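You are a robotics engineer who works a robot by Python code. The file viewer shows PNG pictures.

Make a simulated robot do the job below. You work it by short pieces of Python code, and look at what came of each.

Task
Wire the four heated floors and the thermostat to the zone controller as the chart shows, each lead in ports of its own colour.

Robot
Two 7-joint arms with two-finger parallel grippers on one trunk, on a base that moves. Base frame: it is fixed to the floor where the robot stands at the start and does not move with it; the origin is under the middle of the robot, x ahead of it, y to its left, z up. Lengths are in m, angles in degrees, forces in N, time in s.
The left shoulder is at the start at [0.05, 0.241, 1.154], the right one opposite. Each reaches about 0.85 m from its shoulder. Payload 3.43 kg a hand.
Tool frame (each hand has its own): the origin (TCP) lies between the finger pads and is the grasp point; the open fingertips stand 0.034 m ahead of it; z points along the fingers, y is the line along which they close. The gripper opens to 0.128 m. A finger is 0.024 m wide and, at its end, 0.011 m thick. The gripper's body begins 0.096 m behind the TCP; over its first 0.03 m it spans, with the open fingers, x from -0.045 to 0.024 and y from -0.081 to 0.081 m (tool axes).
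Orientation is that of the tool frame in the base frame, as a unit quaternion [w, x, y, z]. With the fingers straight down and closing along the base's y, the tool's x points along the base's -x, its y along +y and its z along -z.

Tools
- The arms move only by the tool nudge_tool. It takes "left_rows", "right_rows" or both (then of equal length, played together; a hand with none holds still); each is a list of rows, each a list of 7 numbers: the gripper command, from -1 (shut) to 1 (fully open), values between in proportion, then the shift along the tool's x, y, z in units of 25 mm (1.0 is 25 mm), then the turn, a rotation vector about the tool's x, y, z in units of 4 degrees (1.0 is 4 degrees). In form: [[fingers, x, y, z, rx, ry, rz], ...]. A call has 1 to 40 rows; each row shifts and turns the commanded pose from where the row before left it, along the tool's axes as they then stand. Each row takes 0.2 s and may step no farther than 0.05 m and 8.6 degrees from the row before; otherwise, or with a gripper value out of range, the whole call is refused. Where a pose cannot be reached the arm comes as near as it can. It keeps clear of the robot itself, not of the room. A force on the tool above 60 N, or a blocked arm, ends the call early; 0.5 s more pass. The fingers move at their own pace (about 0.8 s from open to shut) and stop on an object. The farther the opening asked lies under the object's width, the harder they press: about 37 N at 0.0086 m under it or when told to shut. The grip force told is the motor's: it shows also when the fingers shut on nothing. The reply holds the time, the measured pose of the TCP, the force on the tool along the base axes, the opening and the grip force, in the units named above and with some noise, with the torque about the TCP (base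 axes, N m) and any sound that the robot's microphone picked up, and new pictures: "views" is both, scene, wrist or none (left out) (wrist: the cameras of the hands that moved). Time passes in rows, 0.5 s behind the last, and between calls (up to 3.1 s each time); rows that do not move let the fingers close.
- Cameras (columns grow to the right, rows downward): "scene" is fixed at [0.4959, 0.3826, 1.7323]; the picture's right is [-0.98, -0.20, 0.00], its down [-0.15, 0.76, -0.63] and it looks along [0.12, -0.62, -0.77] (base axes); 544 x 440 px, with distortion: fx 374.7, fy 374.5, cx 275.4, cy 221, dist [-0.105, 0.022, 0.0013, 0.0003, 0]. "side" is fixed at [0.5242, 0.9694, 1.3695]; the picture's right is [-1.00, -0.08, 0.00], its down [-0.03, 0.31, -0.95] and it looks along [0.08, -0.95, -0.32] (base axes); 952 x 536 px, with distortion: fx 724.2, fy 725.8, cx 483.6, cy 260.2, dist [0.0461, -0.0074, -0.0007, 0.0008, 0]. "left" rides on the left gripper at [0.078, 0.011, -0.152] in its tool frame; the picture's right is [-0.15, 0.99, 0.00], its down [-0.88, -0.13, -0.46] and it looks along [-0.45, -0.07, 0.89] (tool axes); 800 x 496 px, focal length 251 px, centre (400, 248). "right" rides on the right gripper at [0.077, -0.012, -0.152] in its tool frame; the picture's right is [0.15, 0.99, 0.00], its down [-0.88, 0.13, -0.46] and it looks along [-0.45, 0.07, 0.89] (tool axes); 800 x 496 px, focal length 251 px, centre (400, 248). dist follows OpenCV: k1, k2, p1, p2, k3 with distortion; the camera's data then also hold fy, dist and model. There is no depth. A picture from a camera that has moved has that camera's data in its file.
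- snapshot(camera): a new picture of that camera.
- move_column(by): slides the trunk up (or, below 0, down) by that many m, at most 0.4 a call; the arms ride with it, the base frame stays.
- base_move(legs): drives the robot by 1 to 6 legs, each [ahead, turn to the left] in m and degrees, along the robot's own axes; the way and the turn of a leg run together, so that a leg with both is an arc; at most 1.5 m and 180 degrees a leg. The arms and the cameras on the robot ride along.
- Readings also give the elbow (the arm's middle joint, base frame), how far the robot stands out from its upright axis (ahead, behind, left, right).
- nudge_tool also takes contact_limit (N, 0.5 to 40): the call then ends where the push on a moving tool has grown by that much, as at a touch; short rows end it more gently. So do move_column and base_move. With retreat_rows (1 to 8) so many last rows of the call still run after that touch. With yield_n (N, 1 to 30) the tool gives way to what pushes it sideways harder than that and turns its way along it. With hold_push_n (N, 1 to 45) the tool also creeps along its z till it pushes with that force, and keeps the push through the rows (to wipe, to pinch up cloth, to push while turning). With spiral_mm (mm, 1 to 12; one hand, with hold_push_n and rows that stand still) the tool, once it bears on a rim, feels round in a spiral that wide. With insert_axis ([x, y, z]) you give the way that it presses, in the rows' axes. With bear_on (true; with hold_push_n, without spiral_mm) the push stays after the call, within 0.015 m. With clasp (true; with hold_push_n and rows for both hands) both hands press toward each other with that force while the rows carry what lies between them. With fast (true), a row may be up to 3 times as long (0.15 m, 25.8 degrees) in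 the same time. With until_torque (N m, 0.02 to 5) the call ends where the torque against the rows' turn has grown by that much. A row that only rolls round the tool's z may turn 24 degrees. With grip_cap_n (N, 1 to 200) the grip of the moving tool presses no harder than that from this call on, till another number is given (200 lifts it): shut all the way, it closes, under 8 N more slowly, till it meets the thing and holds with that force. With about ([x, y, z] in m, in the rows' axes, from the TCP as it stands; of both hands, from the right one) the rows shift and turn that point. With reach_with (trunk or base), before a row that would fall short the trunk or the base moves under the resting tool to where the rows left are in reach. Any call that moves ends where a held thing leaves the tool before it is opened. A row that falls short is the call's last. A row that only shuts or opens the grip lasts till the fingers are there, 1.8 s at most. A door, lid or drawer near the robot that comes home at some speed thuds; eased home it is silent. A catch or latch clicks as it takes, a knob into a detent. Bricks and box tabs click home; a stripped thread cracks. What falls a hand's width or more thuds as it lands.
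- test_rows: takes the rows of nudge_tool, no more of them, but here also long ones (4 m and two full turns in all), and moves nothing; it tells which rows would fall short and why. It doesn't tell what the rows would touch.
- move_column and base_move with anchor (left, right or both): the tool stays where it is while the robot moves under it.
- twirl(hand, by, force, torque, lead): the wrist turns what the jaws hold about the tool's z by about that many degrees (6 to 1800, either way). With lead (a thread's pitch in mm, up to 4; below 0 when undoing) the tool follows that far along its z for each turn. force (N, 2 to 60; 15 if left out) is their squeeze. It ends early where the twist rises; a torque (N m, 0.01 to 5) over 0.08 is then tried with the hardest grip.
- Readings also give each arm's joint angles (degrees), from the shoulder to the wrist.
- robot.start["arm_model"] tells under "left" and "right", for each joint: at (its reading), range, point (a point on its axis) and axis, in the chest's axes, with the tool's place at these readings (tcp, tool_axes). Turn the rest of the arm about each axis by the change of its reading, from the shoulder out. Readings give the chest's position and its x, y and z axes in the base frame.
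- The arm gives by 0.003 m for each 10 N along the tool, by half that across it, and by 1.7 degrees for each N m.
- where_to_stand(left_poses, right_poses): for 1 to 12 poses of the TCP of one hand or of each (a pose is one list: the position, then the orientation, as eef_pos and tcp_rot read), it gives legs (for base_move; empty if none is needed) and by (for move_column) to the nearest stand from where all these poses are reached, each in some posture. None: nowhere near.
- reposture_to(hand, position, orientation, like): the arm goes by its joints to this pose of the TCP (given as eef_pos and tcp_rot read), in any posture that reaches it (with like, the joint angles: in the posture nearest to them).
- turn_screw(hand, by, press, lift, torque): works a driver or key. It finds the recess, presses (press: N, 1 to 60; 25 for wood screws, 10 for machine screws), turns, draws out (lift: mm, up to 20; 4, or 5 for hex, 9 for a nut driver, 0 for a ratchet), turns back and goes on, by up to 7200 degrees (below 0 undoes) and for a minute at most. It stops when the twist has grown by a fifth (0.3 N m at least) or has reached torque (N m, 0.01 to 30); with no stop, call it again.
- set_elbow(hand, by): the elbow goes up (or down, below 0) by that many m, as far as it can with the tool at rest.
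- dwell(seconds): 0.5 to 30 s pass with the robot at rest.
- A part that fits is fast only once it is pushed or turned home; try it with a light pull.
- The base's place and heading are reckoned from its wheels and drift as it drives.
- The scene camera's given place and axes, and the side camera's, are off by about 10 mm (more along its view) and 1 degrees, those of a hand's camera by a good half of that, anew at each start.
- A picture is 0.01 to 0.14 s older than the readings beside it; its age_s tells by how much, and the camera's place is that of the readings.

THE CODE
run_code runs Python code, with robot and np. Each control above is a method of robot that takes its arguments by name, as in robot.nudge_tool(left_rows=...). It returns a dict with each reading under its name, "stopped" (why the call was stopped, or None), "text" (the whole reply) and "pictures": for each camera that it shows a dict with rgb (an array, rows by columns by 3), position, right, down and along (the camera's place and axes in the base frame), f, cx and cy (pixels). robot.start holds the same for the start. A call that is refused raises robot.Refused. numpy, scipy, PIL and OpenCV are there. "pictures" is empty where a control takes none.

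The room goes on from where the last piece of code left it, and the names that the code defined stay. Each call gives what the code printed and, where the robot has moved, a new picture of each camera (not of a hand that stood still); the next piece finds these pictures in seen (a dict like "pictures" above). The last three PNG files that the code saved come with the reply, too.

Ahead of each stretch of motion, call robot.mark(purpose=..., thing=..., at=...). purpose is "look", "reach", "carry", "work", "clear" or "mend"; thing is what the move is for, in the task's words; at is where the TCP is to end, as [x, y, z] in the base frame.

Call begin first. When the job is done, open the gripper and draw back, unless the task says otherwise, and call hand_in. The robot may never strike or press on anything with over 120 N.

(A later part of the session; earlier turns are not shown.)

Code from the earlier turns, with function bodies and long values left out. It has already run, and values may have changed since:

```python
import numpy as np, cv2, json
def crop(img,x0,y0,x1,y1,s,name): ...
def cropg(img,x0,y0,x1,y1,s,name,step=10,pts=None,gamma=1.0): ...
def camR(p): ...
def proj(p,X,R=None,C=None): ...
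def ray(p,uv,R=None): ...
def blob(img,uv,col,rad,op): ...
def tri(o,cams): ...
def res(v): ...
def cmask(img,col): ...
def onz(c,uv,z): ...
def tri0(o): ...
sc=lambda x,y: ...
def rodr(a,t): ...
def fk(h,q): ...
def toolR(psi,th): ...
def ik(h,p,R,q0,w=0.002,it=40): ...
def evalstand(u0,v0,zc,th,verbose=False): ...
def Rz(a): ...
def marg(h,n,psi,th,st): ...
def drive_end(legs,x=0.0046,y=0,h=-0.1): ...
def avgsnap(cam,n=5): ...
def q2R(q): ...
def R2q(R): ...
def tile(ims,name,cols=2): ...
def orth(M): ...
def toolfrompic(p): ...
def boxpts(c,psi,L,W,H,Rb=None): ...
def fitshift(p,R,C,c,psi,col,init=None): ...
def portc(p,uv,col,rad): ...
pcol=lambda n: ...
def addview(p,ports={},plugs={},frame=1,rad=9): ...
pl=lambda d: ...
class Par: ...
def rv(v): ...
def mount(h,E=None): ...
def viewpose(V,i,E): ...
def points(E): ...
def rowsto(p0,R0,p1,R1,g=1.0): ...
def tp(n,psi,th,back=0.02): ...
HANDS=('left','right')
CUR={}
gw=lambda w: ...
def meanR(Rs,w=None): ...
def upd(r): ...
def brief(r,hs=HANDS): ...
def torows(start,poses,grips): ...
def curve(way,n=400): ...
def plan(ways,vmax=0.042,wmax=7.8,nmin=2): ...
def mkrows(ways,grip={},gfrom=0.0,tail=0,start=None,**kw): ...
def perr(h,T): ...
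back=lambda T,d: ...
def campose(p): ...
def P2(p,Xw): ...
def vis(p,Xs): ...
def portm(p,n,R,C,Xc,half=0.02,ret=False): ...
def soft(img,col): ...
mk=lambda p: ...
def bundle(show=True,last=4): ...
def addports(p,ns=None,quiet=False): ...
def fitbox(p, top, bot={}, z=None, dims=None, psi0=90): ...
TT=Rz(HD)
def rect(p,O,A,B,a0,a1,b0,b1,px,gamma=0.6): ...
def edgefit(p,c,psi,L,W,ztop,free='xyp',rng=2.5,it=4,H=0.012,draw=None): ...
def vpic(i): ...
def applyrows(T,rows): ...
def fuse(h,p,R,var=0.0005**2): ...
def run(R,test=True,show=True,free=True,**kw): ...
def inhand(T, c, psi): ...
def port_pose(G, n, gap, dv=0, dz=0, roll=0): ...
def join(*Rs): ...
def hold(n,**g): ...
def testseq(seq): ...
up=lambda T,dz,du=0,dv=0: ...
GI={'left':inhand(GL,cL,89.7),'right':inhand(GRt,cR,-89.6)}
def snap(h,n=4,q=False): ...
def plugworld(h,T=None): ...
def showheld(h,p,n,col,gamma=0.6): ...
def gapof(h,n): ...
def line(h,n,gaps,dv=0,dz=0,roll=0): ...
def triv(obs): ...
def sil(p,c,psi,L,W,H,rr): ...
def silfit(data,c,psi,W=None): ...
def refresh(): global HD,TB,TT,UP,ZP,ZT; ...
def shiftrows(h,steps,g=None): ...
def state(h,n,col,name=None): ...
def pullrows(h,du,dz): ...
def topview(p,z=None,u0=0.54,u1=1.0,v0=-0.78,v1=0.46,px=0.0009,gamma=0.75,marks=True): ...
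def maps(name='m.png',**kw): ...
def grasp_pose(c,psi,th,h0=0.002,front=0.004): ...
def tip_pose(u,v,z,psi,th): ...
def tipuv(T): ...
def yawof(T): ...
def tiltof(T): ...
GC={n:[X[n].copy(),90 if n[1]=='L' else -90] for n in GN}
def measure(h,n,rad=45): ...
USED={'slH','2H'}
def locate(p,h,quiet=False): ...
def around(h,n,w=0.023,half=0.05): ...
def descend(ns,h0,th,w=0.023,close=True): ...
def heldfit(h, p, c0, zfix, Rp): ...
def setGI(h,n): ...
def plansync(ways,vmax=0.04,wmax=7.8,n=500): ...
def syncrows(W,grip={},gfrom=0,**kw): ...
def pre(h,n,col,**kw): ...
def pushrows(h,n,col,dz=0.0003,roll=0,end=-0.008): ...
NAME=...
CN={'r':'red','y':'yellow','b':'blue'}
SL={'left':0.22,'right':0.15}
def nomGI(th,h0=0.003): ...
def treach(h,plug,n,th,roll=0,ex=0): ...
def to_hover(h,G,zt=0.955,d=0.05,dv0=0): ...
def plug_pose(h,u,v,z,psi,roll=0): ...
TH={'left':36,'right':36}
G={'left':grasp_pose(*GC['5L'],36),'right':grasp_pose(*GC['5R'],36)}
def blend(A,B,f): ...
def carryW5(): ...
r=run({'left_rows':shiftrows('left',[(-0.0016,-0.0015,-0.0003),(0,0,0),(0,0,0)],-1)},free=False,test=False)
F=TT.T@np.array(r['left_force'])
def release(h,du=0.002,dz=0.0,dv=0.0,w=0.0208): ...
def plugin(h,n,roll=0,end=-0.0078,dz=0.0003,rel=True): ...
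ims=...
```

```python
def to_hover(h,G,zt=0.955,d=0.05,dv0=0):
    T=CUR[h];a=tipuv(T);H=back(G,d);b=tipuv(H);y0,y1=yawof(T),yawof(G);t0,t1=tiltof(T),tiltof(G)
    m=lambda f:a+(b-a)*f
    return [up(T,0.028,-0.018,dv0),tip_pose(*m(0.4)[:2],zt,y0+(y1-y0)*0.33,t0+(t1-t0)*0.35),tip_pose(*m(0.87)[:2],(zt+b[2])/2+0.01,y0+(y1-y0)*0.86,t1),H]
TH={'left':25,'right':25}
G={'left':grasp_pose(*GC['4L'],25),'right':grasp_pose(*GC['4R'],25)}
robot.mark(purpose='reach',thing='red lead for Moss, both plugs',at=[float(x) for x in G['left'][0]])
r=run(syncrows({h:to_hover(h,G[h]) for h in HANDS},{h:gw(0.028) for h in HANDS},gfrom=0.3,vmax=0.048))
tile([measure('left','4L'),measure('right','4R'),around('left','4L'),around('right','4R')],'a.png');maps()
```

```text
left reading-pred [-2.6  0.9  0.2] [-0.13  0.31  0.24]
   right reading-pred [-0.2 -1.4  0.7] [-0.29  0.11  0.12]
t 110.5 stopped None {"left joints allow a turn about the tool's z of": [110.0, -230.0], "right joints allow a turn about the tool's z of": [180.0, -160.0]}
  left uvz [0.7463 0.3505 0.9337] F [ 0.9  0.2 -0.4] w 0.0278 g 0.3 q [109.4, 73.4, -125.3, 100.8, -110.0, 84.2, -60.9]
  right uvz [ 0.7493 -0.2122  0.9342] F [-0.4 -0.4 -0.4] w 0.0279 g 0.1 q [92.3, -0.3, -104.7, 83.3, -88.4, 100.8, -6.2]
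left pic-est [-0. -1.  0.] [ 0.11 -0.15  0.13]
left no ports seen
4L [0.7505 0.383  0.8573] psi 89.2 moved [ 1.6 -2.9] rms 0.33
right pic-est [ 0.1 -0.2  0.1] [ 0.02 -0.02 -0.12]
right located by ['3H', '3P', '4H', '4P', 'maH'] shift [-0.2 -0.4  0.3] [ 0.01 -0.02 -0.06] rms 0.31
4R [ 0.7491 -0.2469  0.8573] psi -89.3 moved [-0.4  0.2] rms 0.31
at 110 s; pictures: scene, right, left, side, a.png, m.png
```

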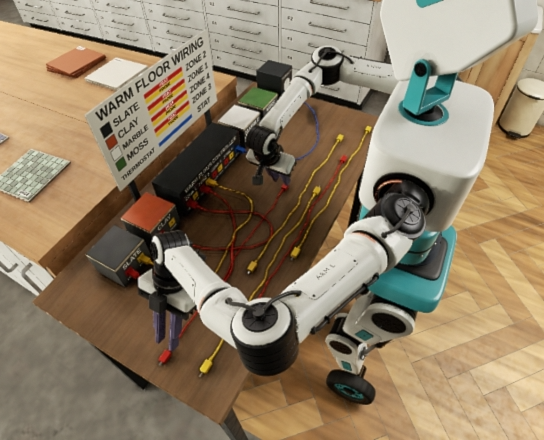

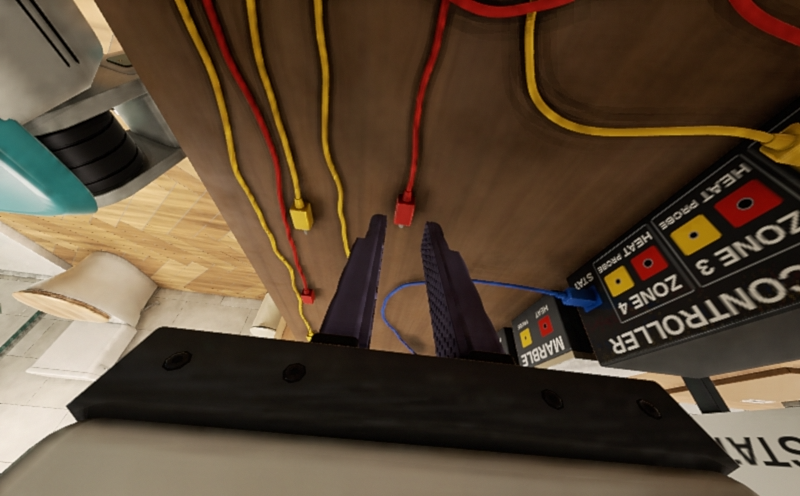

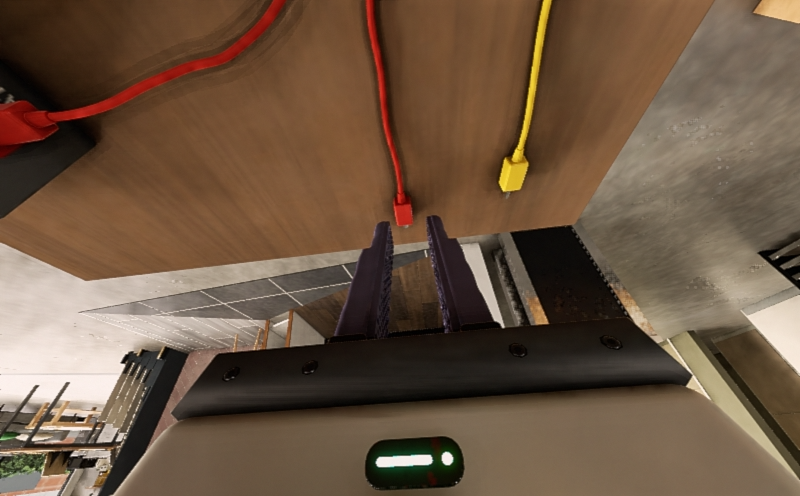

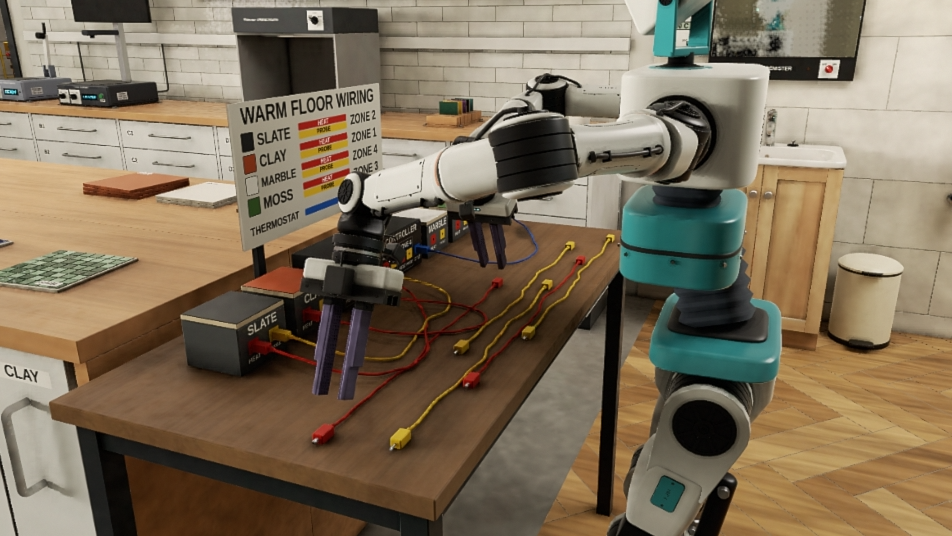

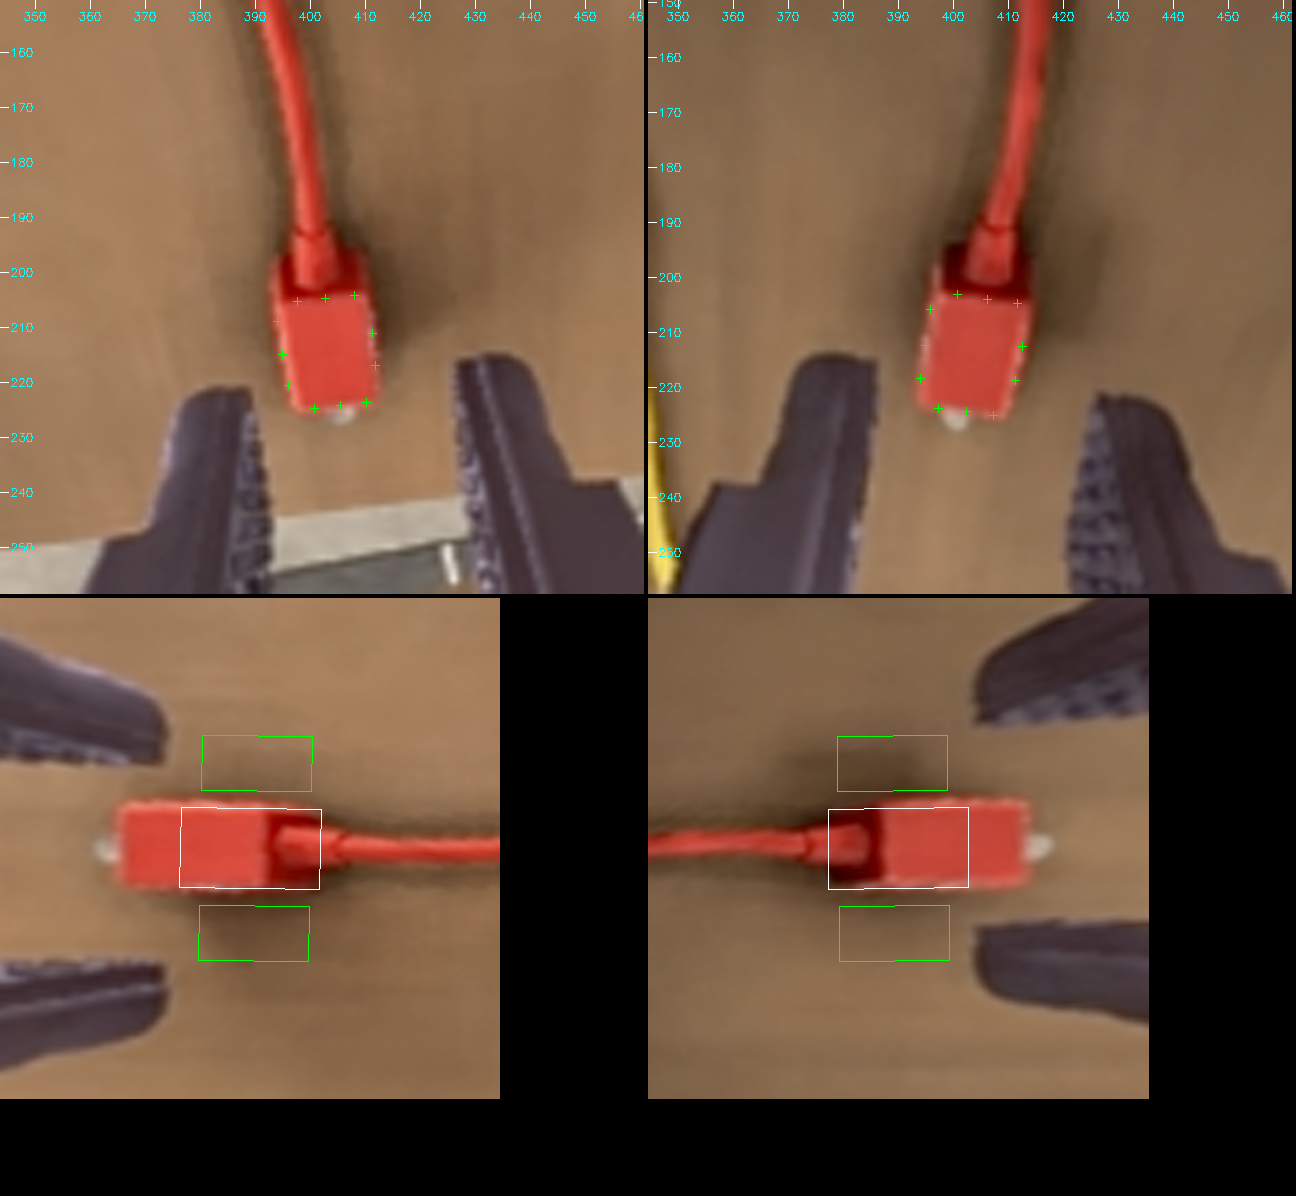

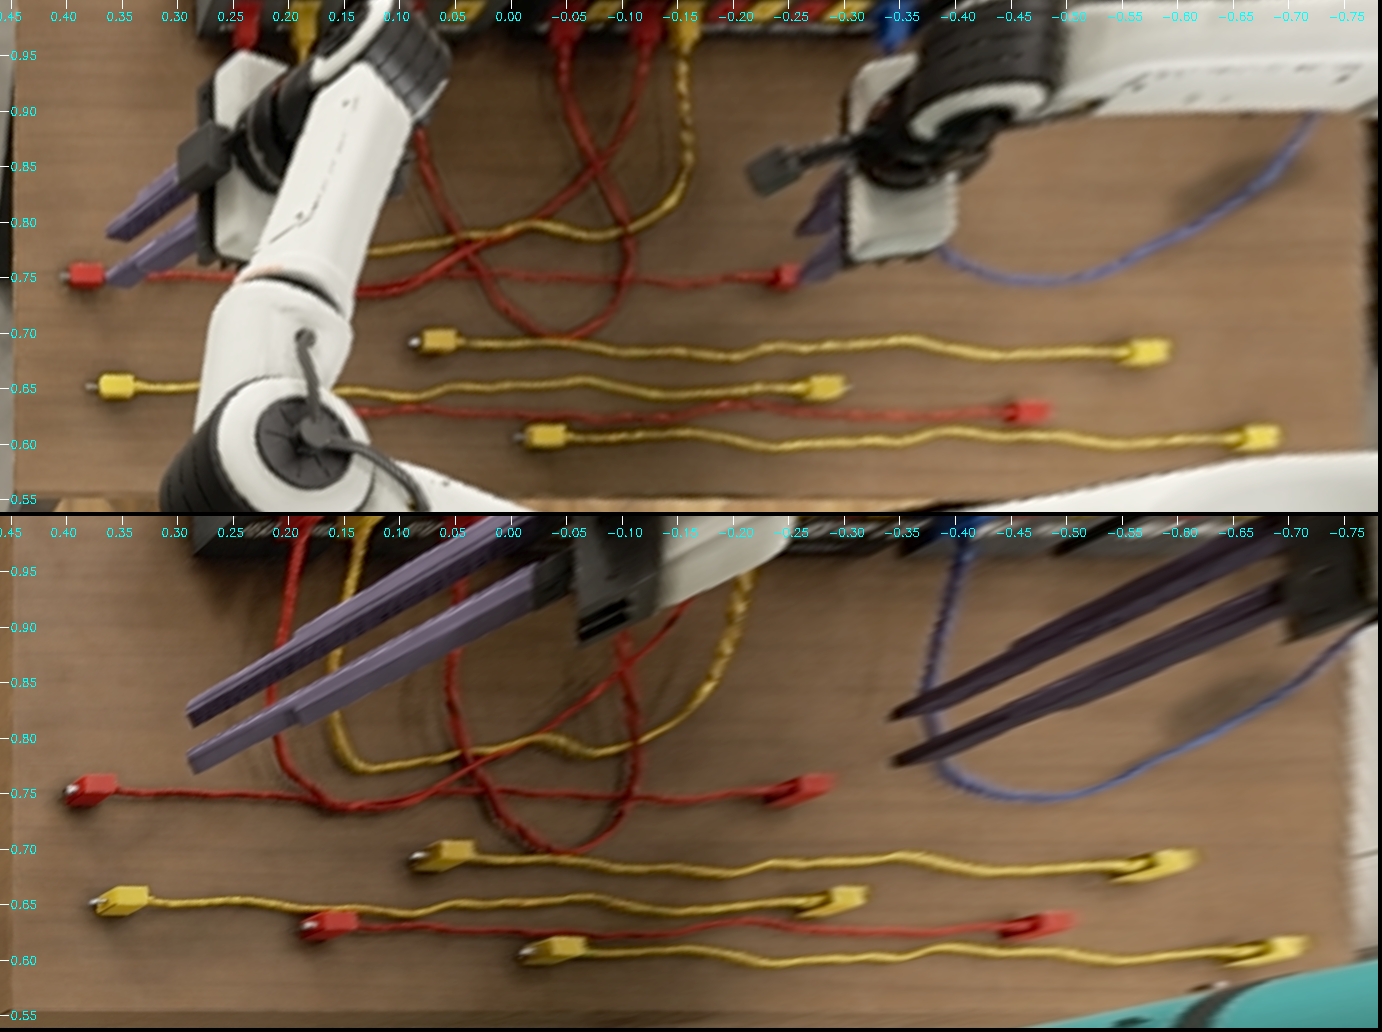

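```python
def carryW4(): return {'left':[plug_pose('left',0.748,0.368,0.93,89),plug_pose('left',0.67,0.325,0.975,84),plug_pose('left',0.675,0.20,0.98,70),plug_pose('left',0.79,-0.05,0.97,28),plug_pose('left',0.902,-0.163,0.912,2),pre('left','3H','r')],
   'right':[plug_pose('right',0.746,-0.248,0.93,-88),plug_pose('right',0.662,-0.28,0.975,-80),plug_pose('right',0.665,-0.38,0.98,-72),plug_pose('right',0.79,-0.50,0.97,-32),plug_pose('right',0.902,-0.53,0.91,-2),pre('right','moH','r')]}
for h in HANDS: GI[h]=nomGI(25,0.003)
W=carryW4()
t=testseq({'left':[G['left']]+W['left']+[port_pose(GI['left'],'3H',-0.01,0,0.003)],'right':[G['right']]+W['right']+[port_pose(GI['right'],'moH',-0.01,0,0.003)]});print(t)
assert 'every row' in t
robot.mark(purpose='reach',thing='red lead for Moss, both plugs',at=[float(x) for x in G['left'][0]])
r=descend({'left':'4L','right':'4R'},{'left':0.003,'right':0.003},TH)
ims=[setGI('left','4L'),setGI('right','4R')]
if all(0.013<r[h+'_gripper_width']<0.0165 for h in HANDS):
    W=carryW4();R_=syncrows(W,vmax=0.035)
    robot.mark(purpose='carry',thing='red lead to Zone 3 HEAT and Moss HEAT',at=[float(x) for x in W['right'][-1][0]])
    r=run(R_)
    ims+=[state('left','3H','r'),state('right','moH','r')]
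tile(ims[2:],'a.png')
```

```text
every row is in reach
   left reading-pred [ 0.9 -0.8 -1.7] [-0.01 -0.17 -0.47]
   right reading-pred [-0.2 -0.2  0.2] [ 0.42 -0.02 -0.08]
t 112.6 stopped None {"left joints allow a turn about the tool's z of": [110.0, -230.0], "right joints allow a turn about the tool's z of": [180.0, -160.0]}
  left uvz [0.7512 0.367  0.8875] F [-0.1 -0.4  0.6] w 0.0149 g 36.9 q [100.0, 72.4, -122.9, 95.9, -113.4, 76.8, -61.9]
  right uvz [ 0.7488 -0.2319  0.8894] F [0.3 0.5 0.4] w 0.0148 g 36.9 q [88.4, 2.5, -108.3, 85.5, -92.8, 96.1, -6.0]
left no ports seen
left in hand [-0.0007  0.      0.0347] side 0.7 edges -3.9 30 -0.5 48 tilt 25.0 K 2.2
right located by ['4H', '4P', 'maH'] shift [-0.  -0.4  0.4] [ 0.14 -0.06 -0.13] rms 0.49
right in hand [0.001  0.     0.0354] side 0.1 edges 1.3 11 -0.9 40 tilt 24.7 K 3.7
rows 25 sep [0.581 0.58  0.577 0.571 0.564 0.562 0.56  0.554 0.55  0.544 0.535 0.523 0.51  0.497 0.483 0.469 0.454 0.44  0.424 0.409 0.394 0.381 0.37  0.365 0.364 0.363]
   left reading-pred [ 1.7 -0.   0. ] [ 0.16 -0.27  0.28]
   right reading-pred [ 1.2  1.3 -1. ] [-0.27  0.33 -0.03]
t 118.1 stopped None {"left joints allow a turn about the tool's z of": [70.0, -300.0], "right joints allow a turn about the tool's z of": [310.0, -30.0]}
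  left uvz [ 0.9183 -0.1661  0.9219] F [-0.1 -0.3 -1. ] w 0.0149 g 36.7 q [92.3, 8.9, -108.4, 78.7, -109.9, 65.2, -102.8]
  right uvz [ 0.9191 -0.5283  0.9223] F [0.1 0.8 0.1] w 0.0148 g 36.6 q [97.8, 56.9, -115.1, 92.0, -103.6, 52.3, -137.1]
left located by ['clP', '1P', '4H', '4P', 'maH', 'maP', 'moH'] shift [-0.4 -0.3  0. ] [-0.01  0.   -0.14] rms 0.32
left 3H gap,dv,dz [18.5 -0.1  0.6] rot [ 0.1 -0.3  0.1]
right located by ['3P', '4H', 'maH', 'maP', 'moP'] shift [ 0.7 -0.3  0.6] [-0.01 -0.02 -0.01] rms 0.41
right moH gap,dv,dz [18.   1.   0.1] rot [-0.2  0.3 -0.1]
at 118 s; pictures: scene, right, left, side, a.png
```

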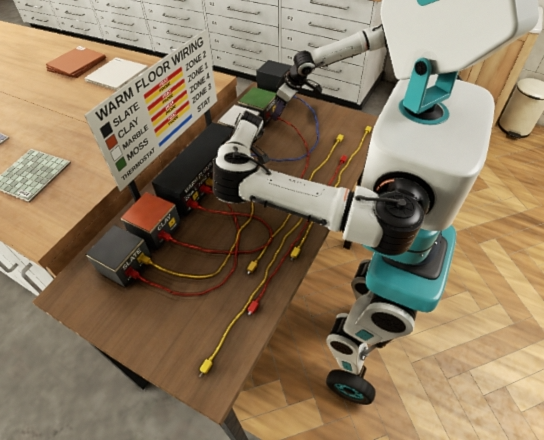

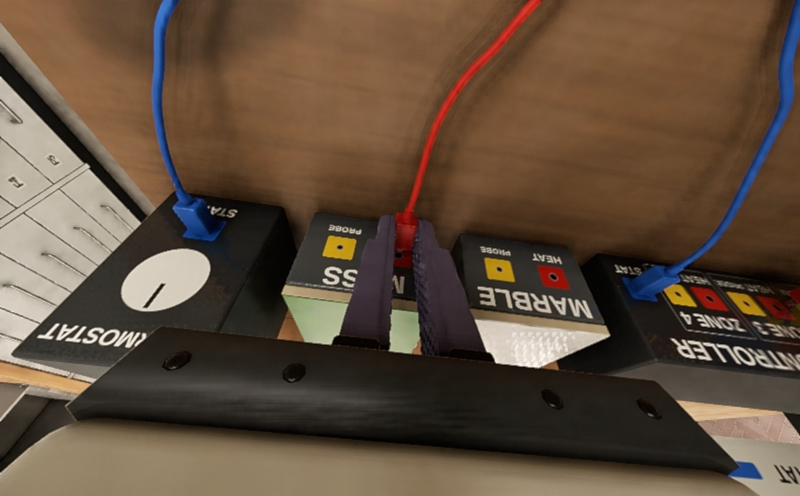

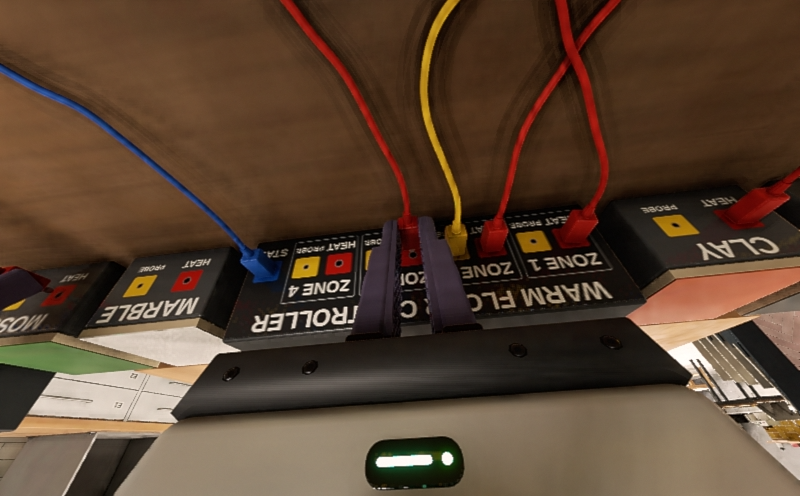

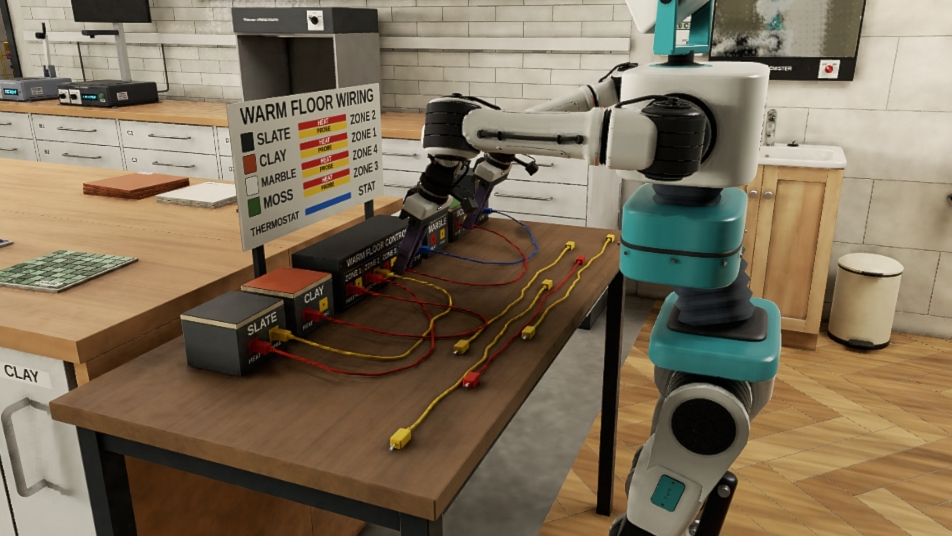

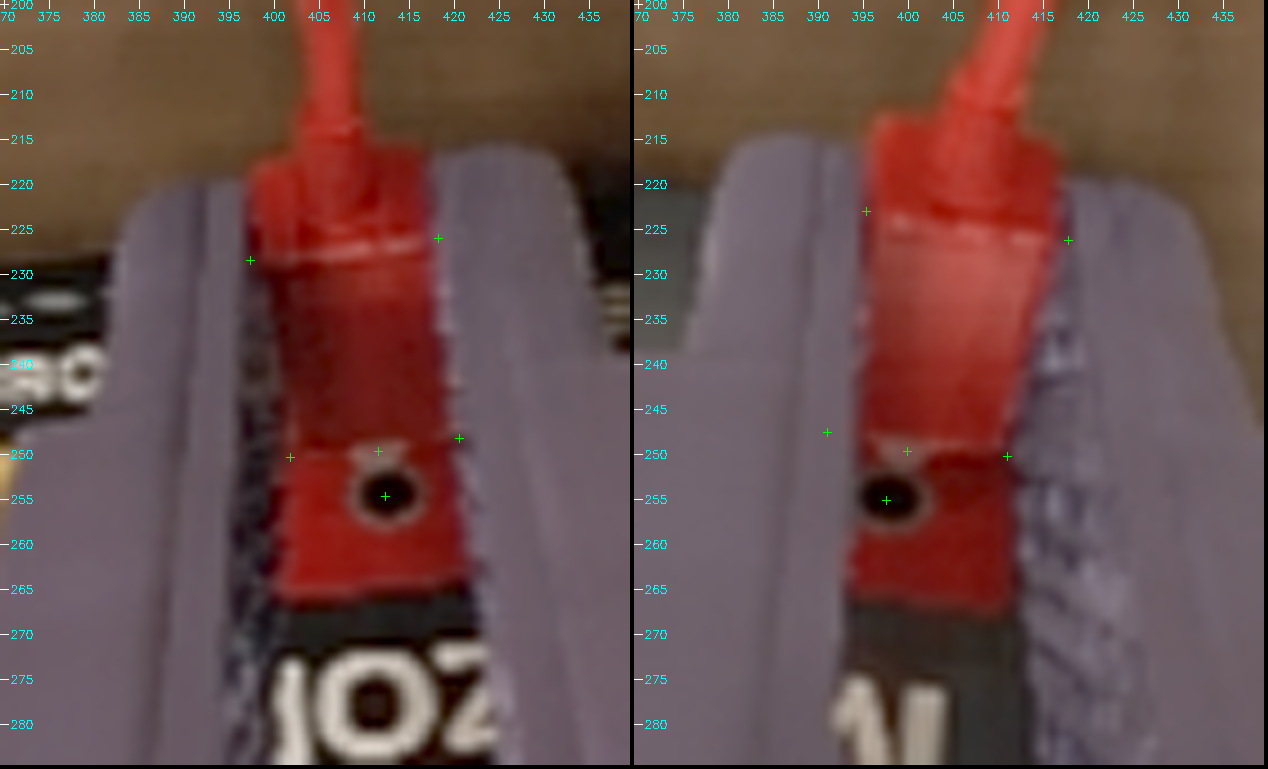

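```python
ok,ims=plugin('left','3H')
if ok:
    state('right','moH','r');ok,i2=plugin('right','moH');ims+=i2
tile([i[100:600] for i in ims],'a.png');maps()
```

```text
t 121.0 stopped None {"left joints allow a turn about the tool's z of": [60.0, -310.0], 'heard': 'snap'}
  left uvz [ 0.9349 -0.1662  0.9224] F [-17.5   2.7   0.7] w 0.0149 g 37.4 q [91.2, 6.8, -107.1, 71.0, -105.9, 65.0, -109.8]
left located by ['clP', '1P', '4H', '4P', 'maH', 'maP', 'moH'] shift [ 0.4 -0.1  0.2] [-0.04 -0.01 -0.08] rms 0.26
left 3H gap,dv,dz [1.9 0.1 0.5] rot [0.1 1.6 0.1]
t 122.3 stopped None {"left joints allow a turn about the tool's z of": [60.0, -310.0]}
  left uvz [ 0.9348 -0.1656  0.9205] F [ 2.5 -1.5 -0.4] w 0.0149 g 36.6 q [91.5, 7.8, -107.7, 73.9, -108.3, 64.2, -106.9]
left located by ['clP', '1P', '4H', '4P', 'maH', 'maP', 'moH'] shift [-0.2 -0.5  0.9] [-0.07 -0.01 -0.04] rms 0.29
left 3H gap,dv,dz [1.9 0.2 0.3] rot [-0.2  0.2  0.1]
t 123.2 stopped None {"left joints allow a turn about the tool's z of": [60.0, -310.0]}
  left uvz [ 0.9333 -0.1669  0.9217] F [ 0.7 -0.5  0.4] w 0.0212 g 0.0 q [91.5, 7.7, -107.7, 73.8, -108.3, 64.3, -106.8]
OK 3H
right located by ['3P', '4H', 'maH', 'maP', 'moP'] shift [-0.  -0.5  0.8] [-0.03 -0.01  0.14] rms 0.52
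right moH gap,dv,dz [18.4  1.3  0.1] rot [-0.2  0.3  0.4]
t 126.2 stopped None {"right joints allow a turn about the tool's z of": [310.0, -30.0], 'heard': 'snap'}
  right uvz [ 0.9362 -0.5283  0.9239] F [-18.6   2.1   3.4] w 0.0148 g 36.3 q [96.4, 53.7, -114.4, 86.0, -99.8, 51.8, -141.1]
right located by ['3P', '4H', 'maH', 'maP', 'moP'] shift [ 0.3 -0.7  0.8] [-0.08 -0.01 -0.03] rms 0.64
right moH gap,dv,dz [2.1 0.5 0.7] rot [0.1 1.  0.1]
t 127.5 stopped None {"right joints allow a turn about the tool's z of": [310.0, -30.0]}
  right uvz [ 0.9362 -0.5296  0.9236] F [ 4.7  2.5 -1.5] w 0.0148 g 37.2 q [96.5, 55.2, -114.5, 88.3, -102.4, 50.6, -139.1]
right located by ['3P', '4H', 'maH', 'maP', 'moP'] shift [-0.3  0.  -0.1] [-0.06  0.    0.01] rms 0.6
right moH gap,dv,dz [2.2 0.5 0.6] rot [ 0.2 -0.3  0.2]
t 128.4 stopped None {"right joints allow a turn about the tool's z of": [310.0, -30.0]}
  right uvz [ 0.9354 -0.5288  0.9225] F [1.  0.3 0. ] w 0.0211 g 0.0 q [96.3, 54.8, -114.5, 87.9, -102.4, 50.8, -138.8]
OK moH
at 128 s; pictures: scene, right, left, side, a.png, m.png
```

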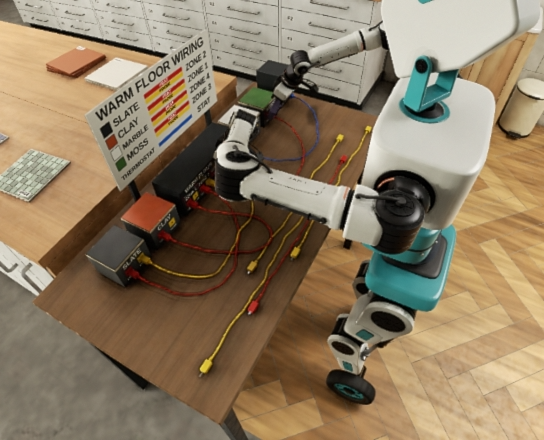

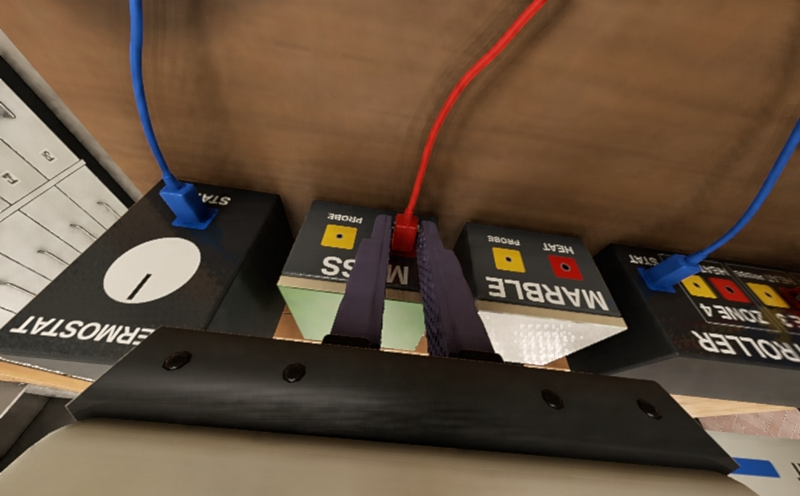

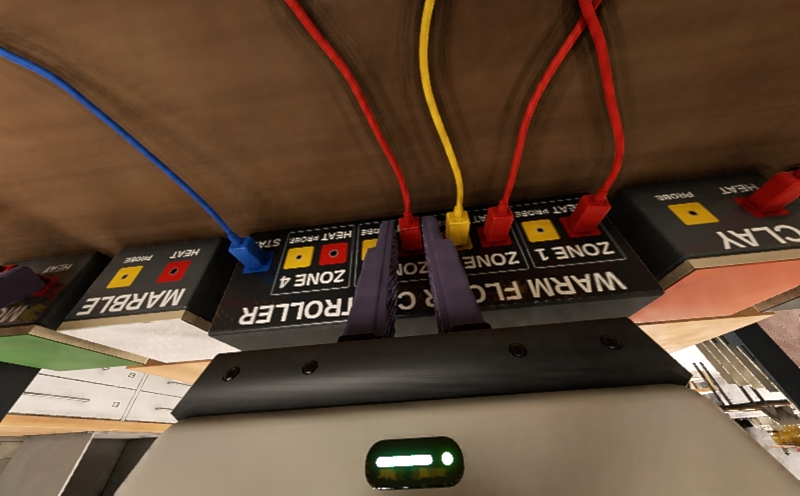

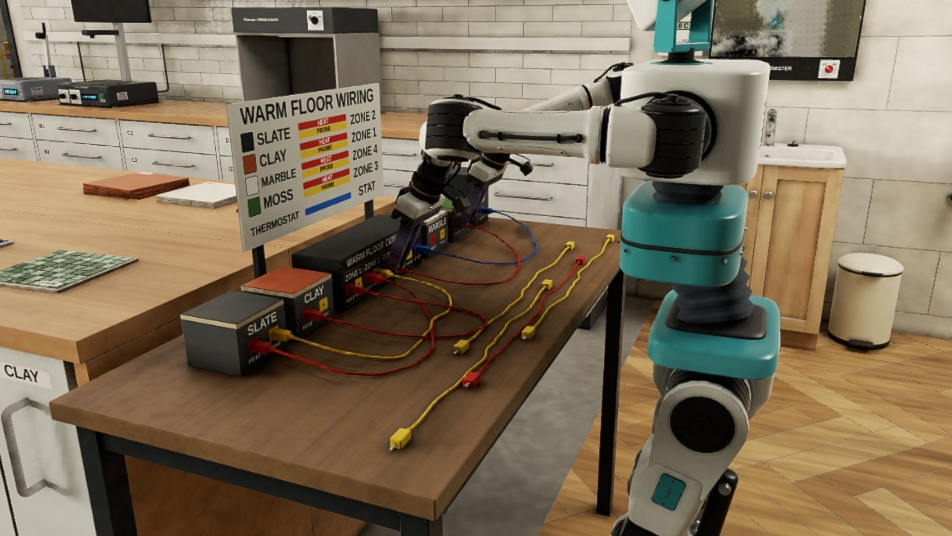

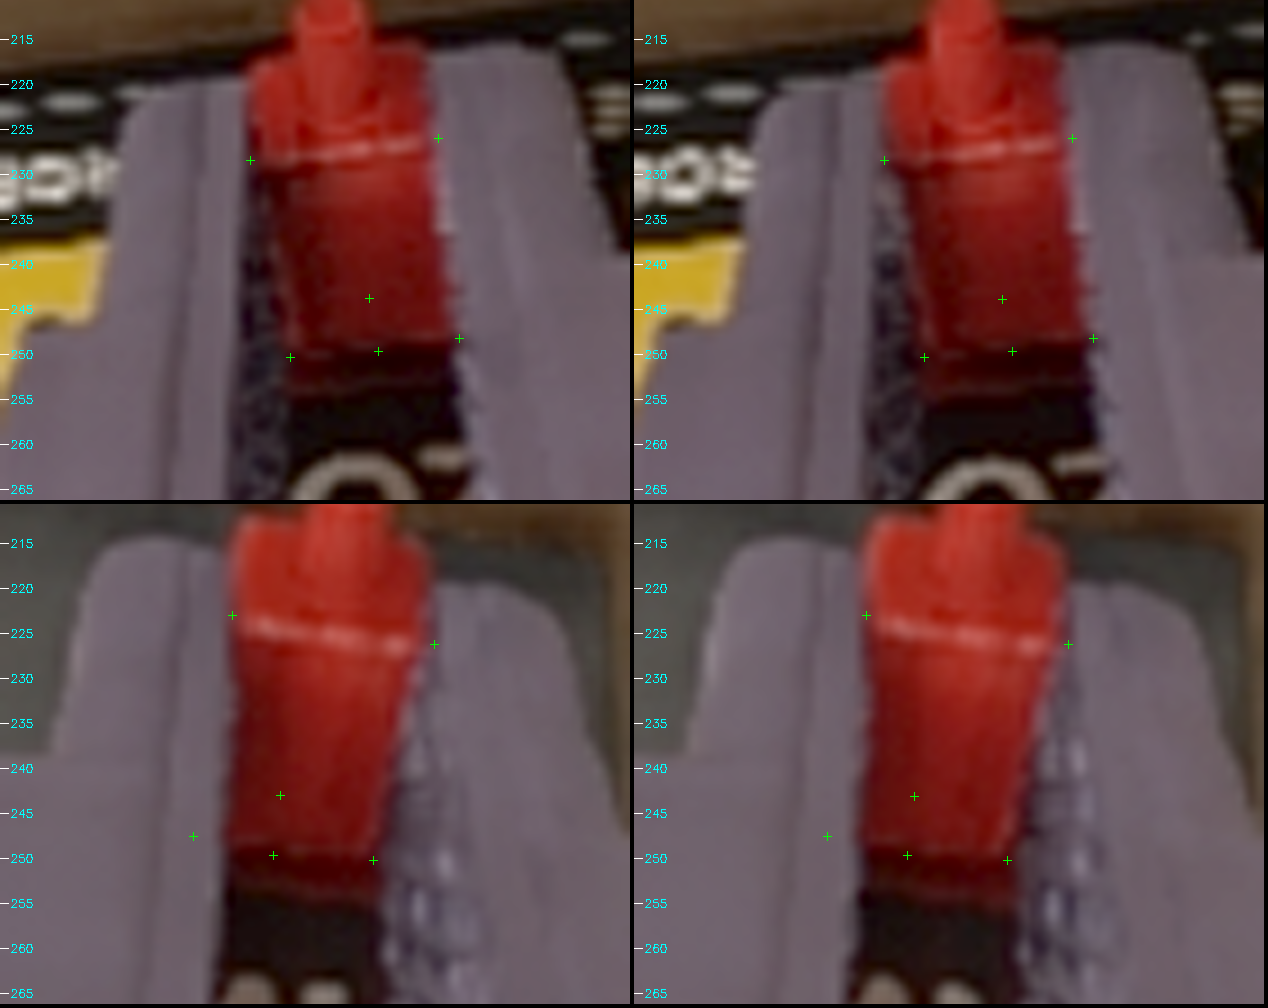

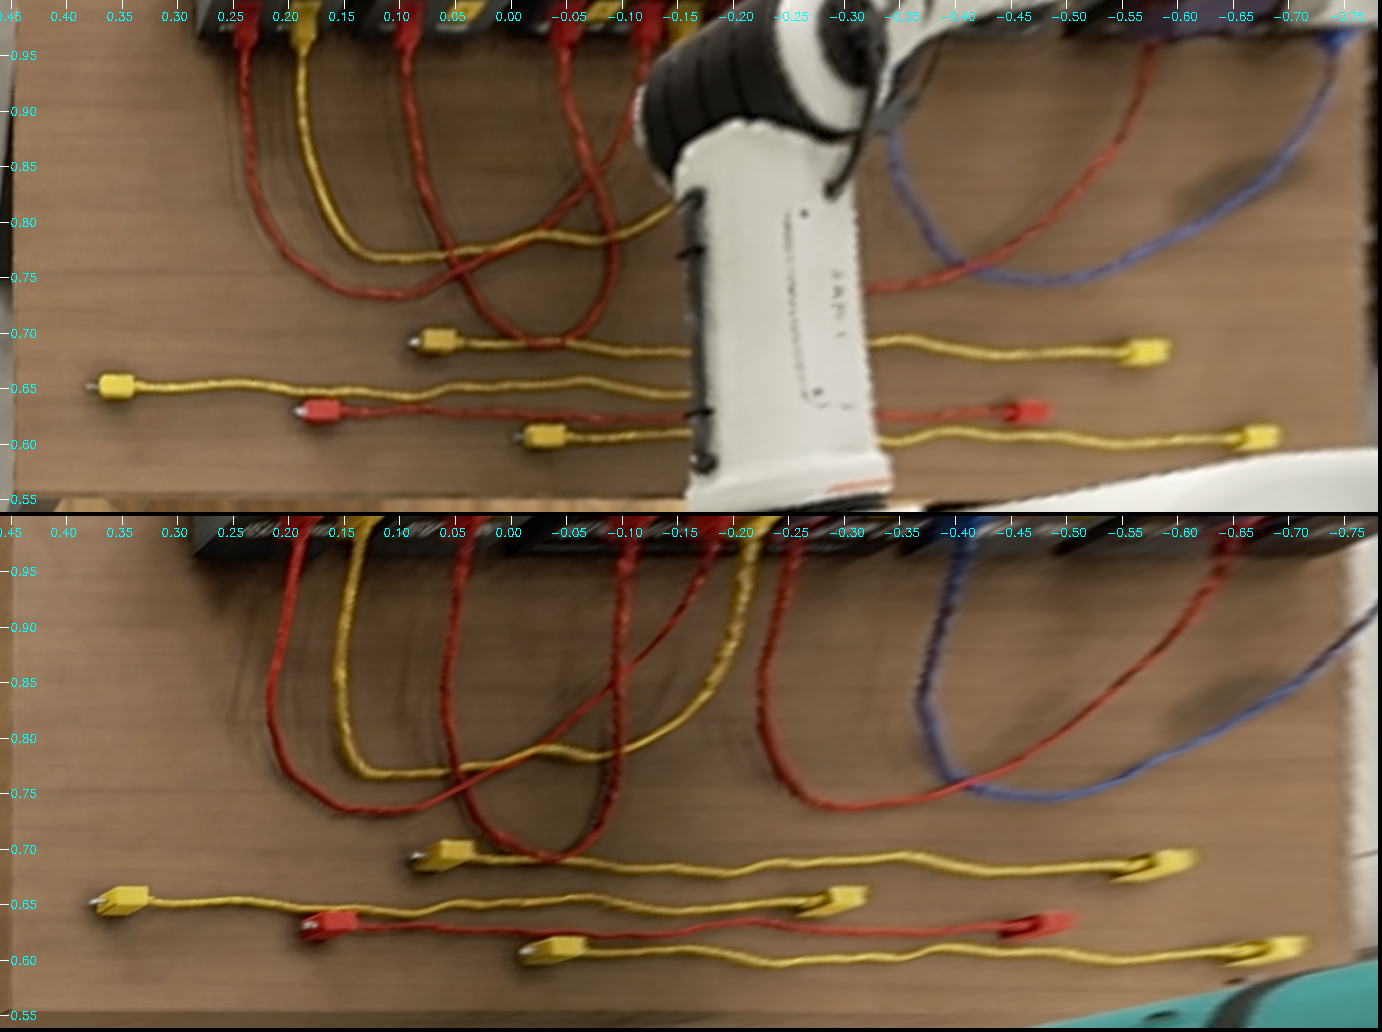

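```python
TH={'left':25,'right':25}
G={'left':grasp_pose(*GC['6L'],25),'right':grasp_pose(*GC['6R'],25)}
robot.mark(purpose='reach',thing='yellow lead for the Moss probe, both plugs',at=[float(x) for x in G['left'][0]])
r=run(syncrows({h:to_hover(h,G[h]) for h in HANDS},{h:gw(0.028) for h in HANDS},gfrom=0.35,vmax=0.045))
tile([measure('left','6L'),measure('right','6R'),around('left','6L'),around('right','6R')],'a.png')
```

```text
left reading-pred [ 0.2  0.8 -1.3] [-0.    0.11  0.1 ]
   right reading-pred [ 0.8  0.3 -0.5] [0.22 0.18 0.13]
t 131.9 stopped None {"left joints allow a turn about the tool's z of": [160.0, -180.0], "right joints allow a turn about the tool's z of": [190.0, -150.0]}
  left uvz [0.6906 0.0359 0.9322] F [ 0.3 -0.2  0.1] w 0.028 g 0.1 q [95.6, 33.7, -110.7, 119.6, -96.8, 97.5, -5.2]
  right uvz [ 0.6814 -0.5277  0.933 ] F [-0.2  0.2  1. ] w 0.028 g 0.0 q [98.5, 61.8, -115.5, 128.6, -107.2, 96.8, -21.2]
left pic-est [1.  0.4 0.8] [ 0.19  0.03 -0.19]
left located by ['clP'] shift [ 0.4 -0.3  0.5] [ 0.   -0.07 -0.04] rms 0.13
6L [0.691  0.0667 0.8573] psi 88.1 moved [ 0.6 -4.7] rms 0.3
right pic-est [-1.6 -0.2  0.7] [-0.21  0.02 -0.11]
right located by ['moP'] shift [-0.  -0.5  0.5] [-0.02 -0.05 -0.07] rms 0.19
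6R [ 0.6816 -0.5626  0.8573] psi -90.2 moved [1.  1.8] rms 0.42
at 132 s; pictures: scene, right, left, side, a.png
```

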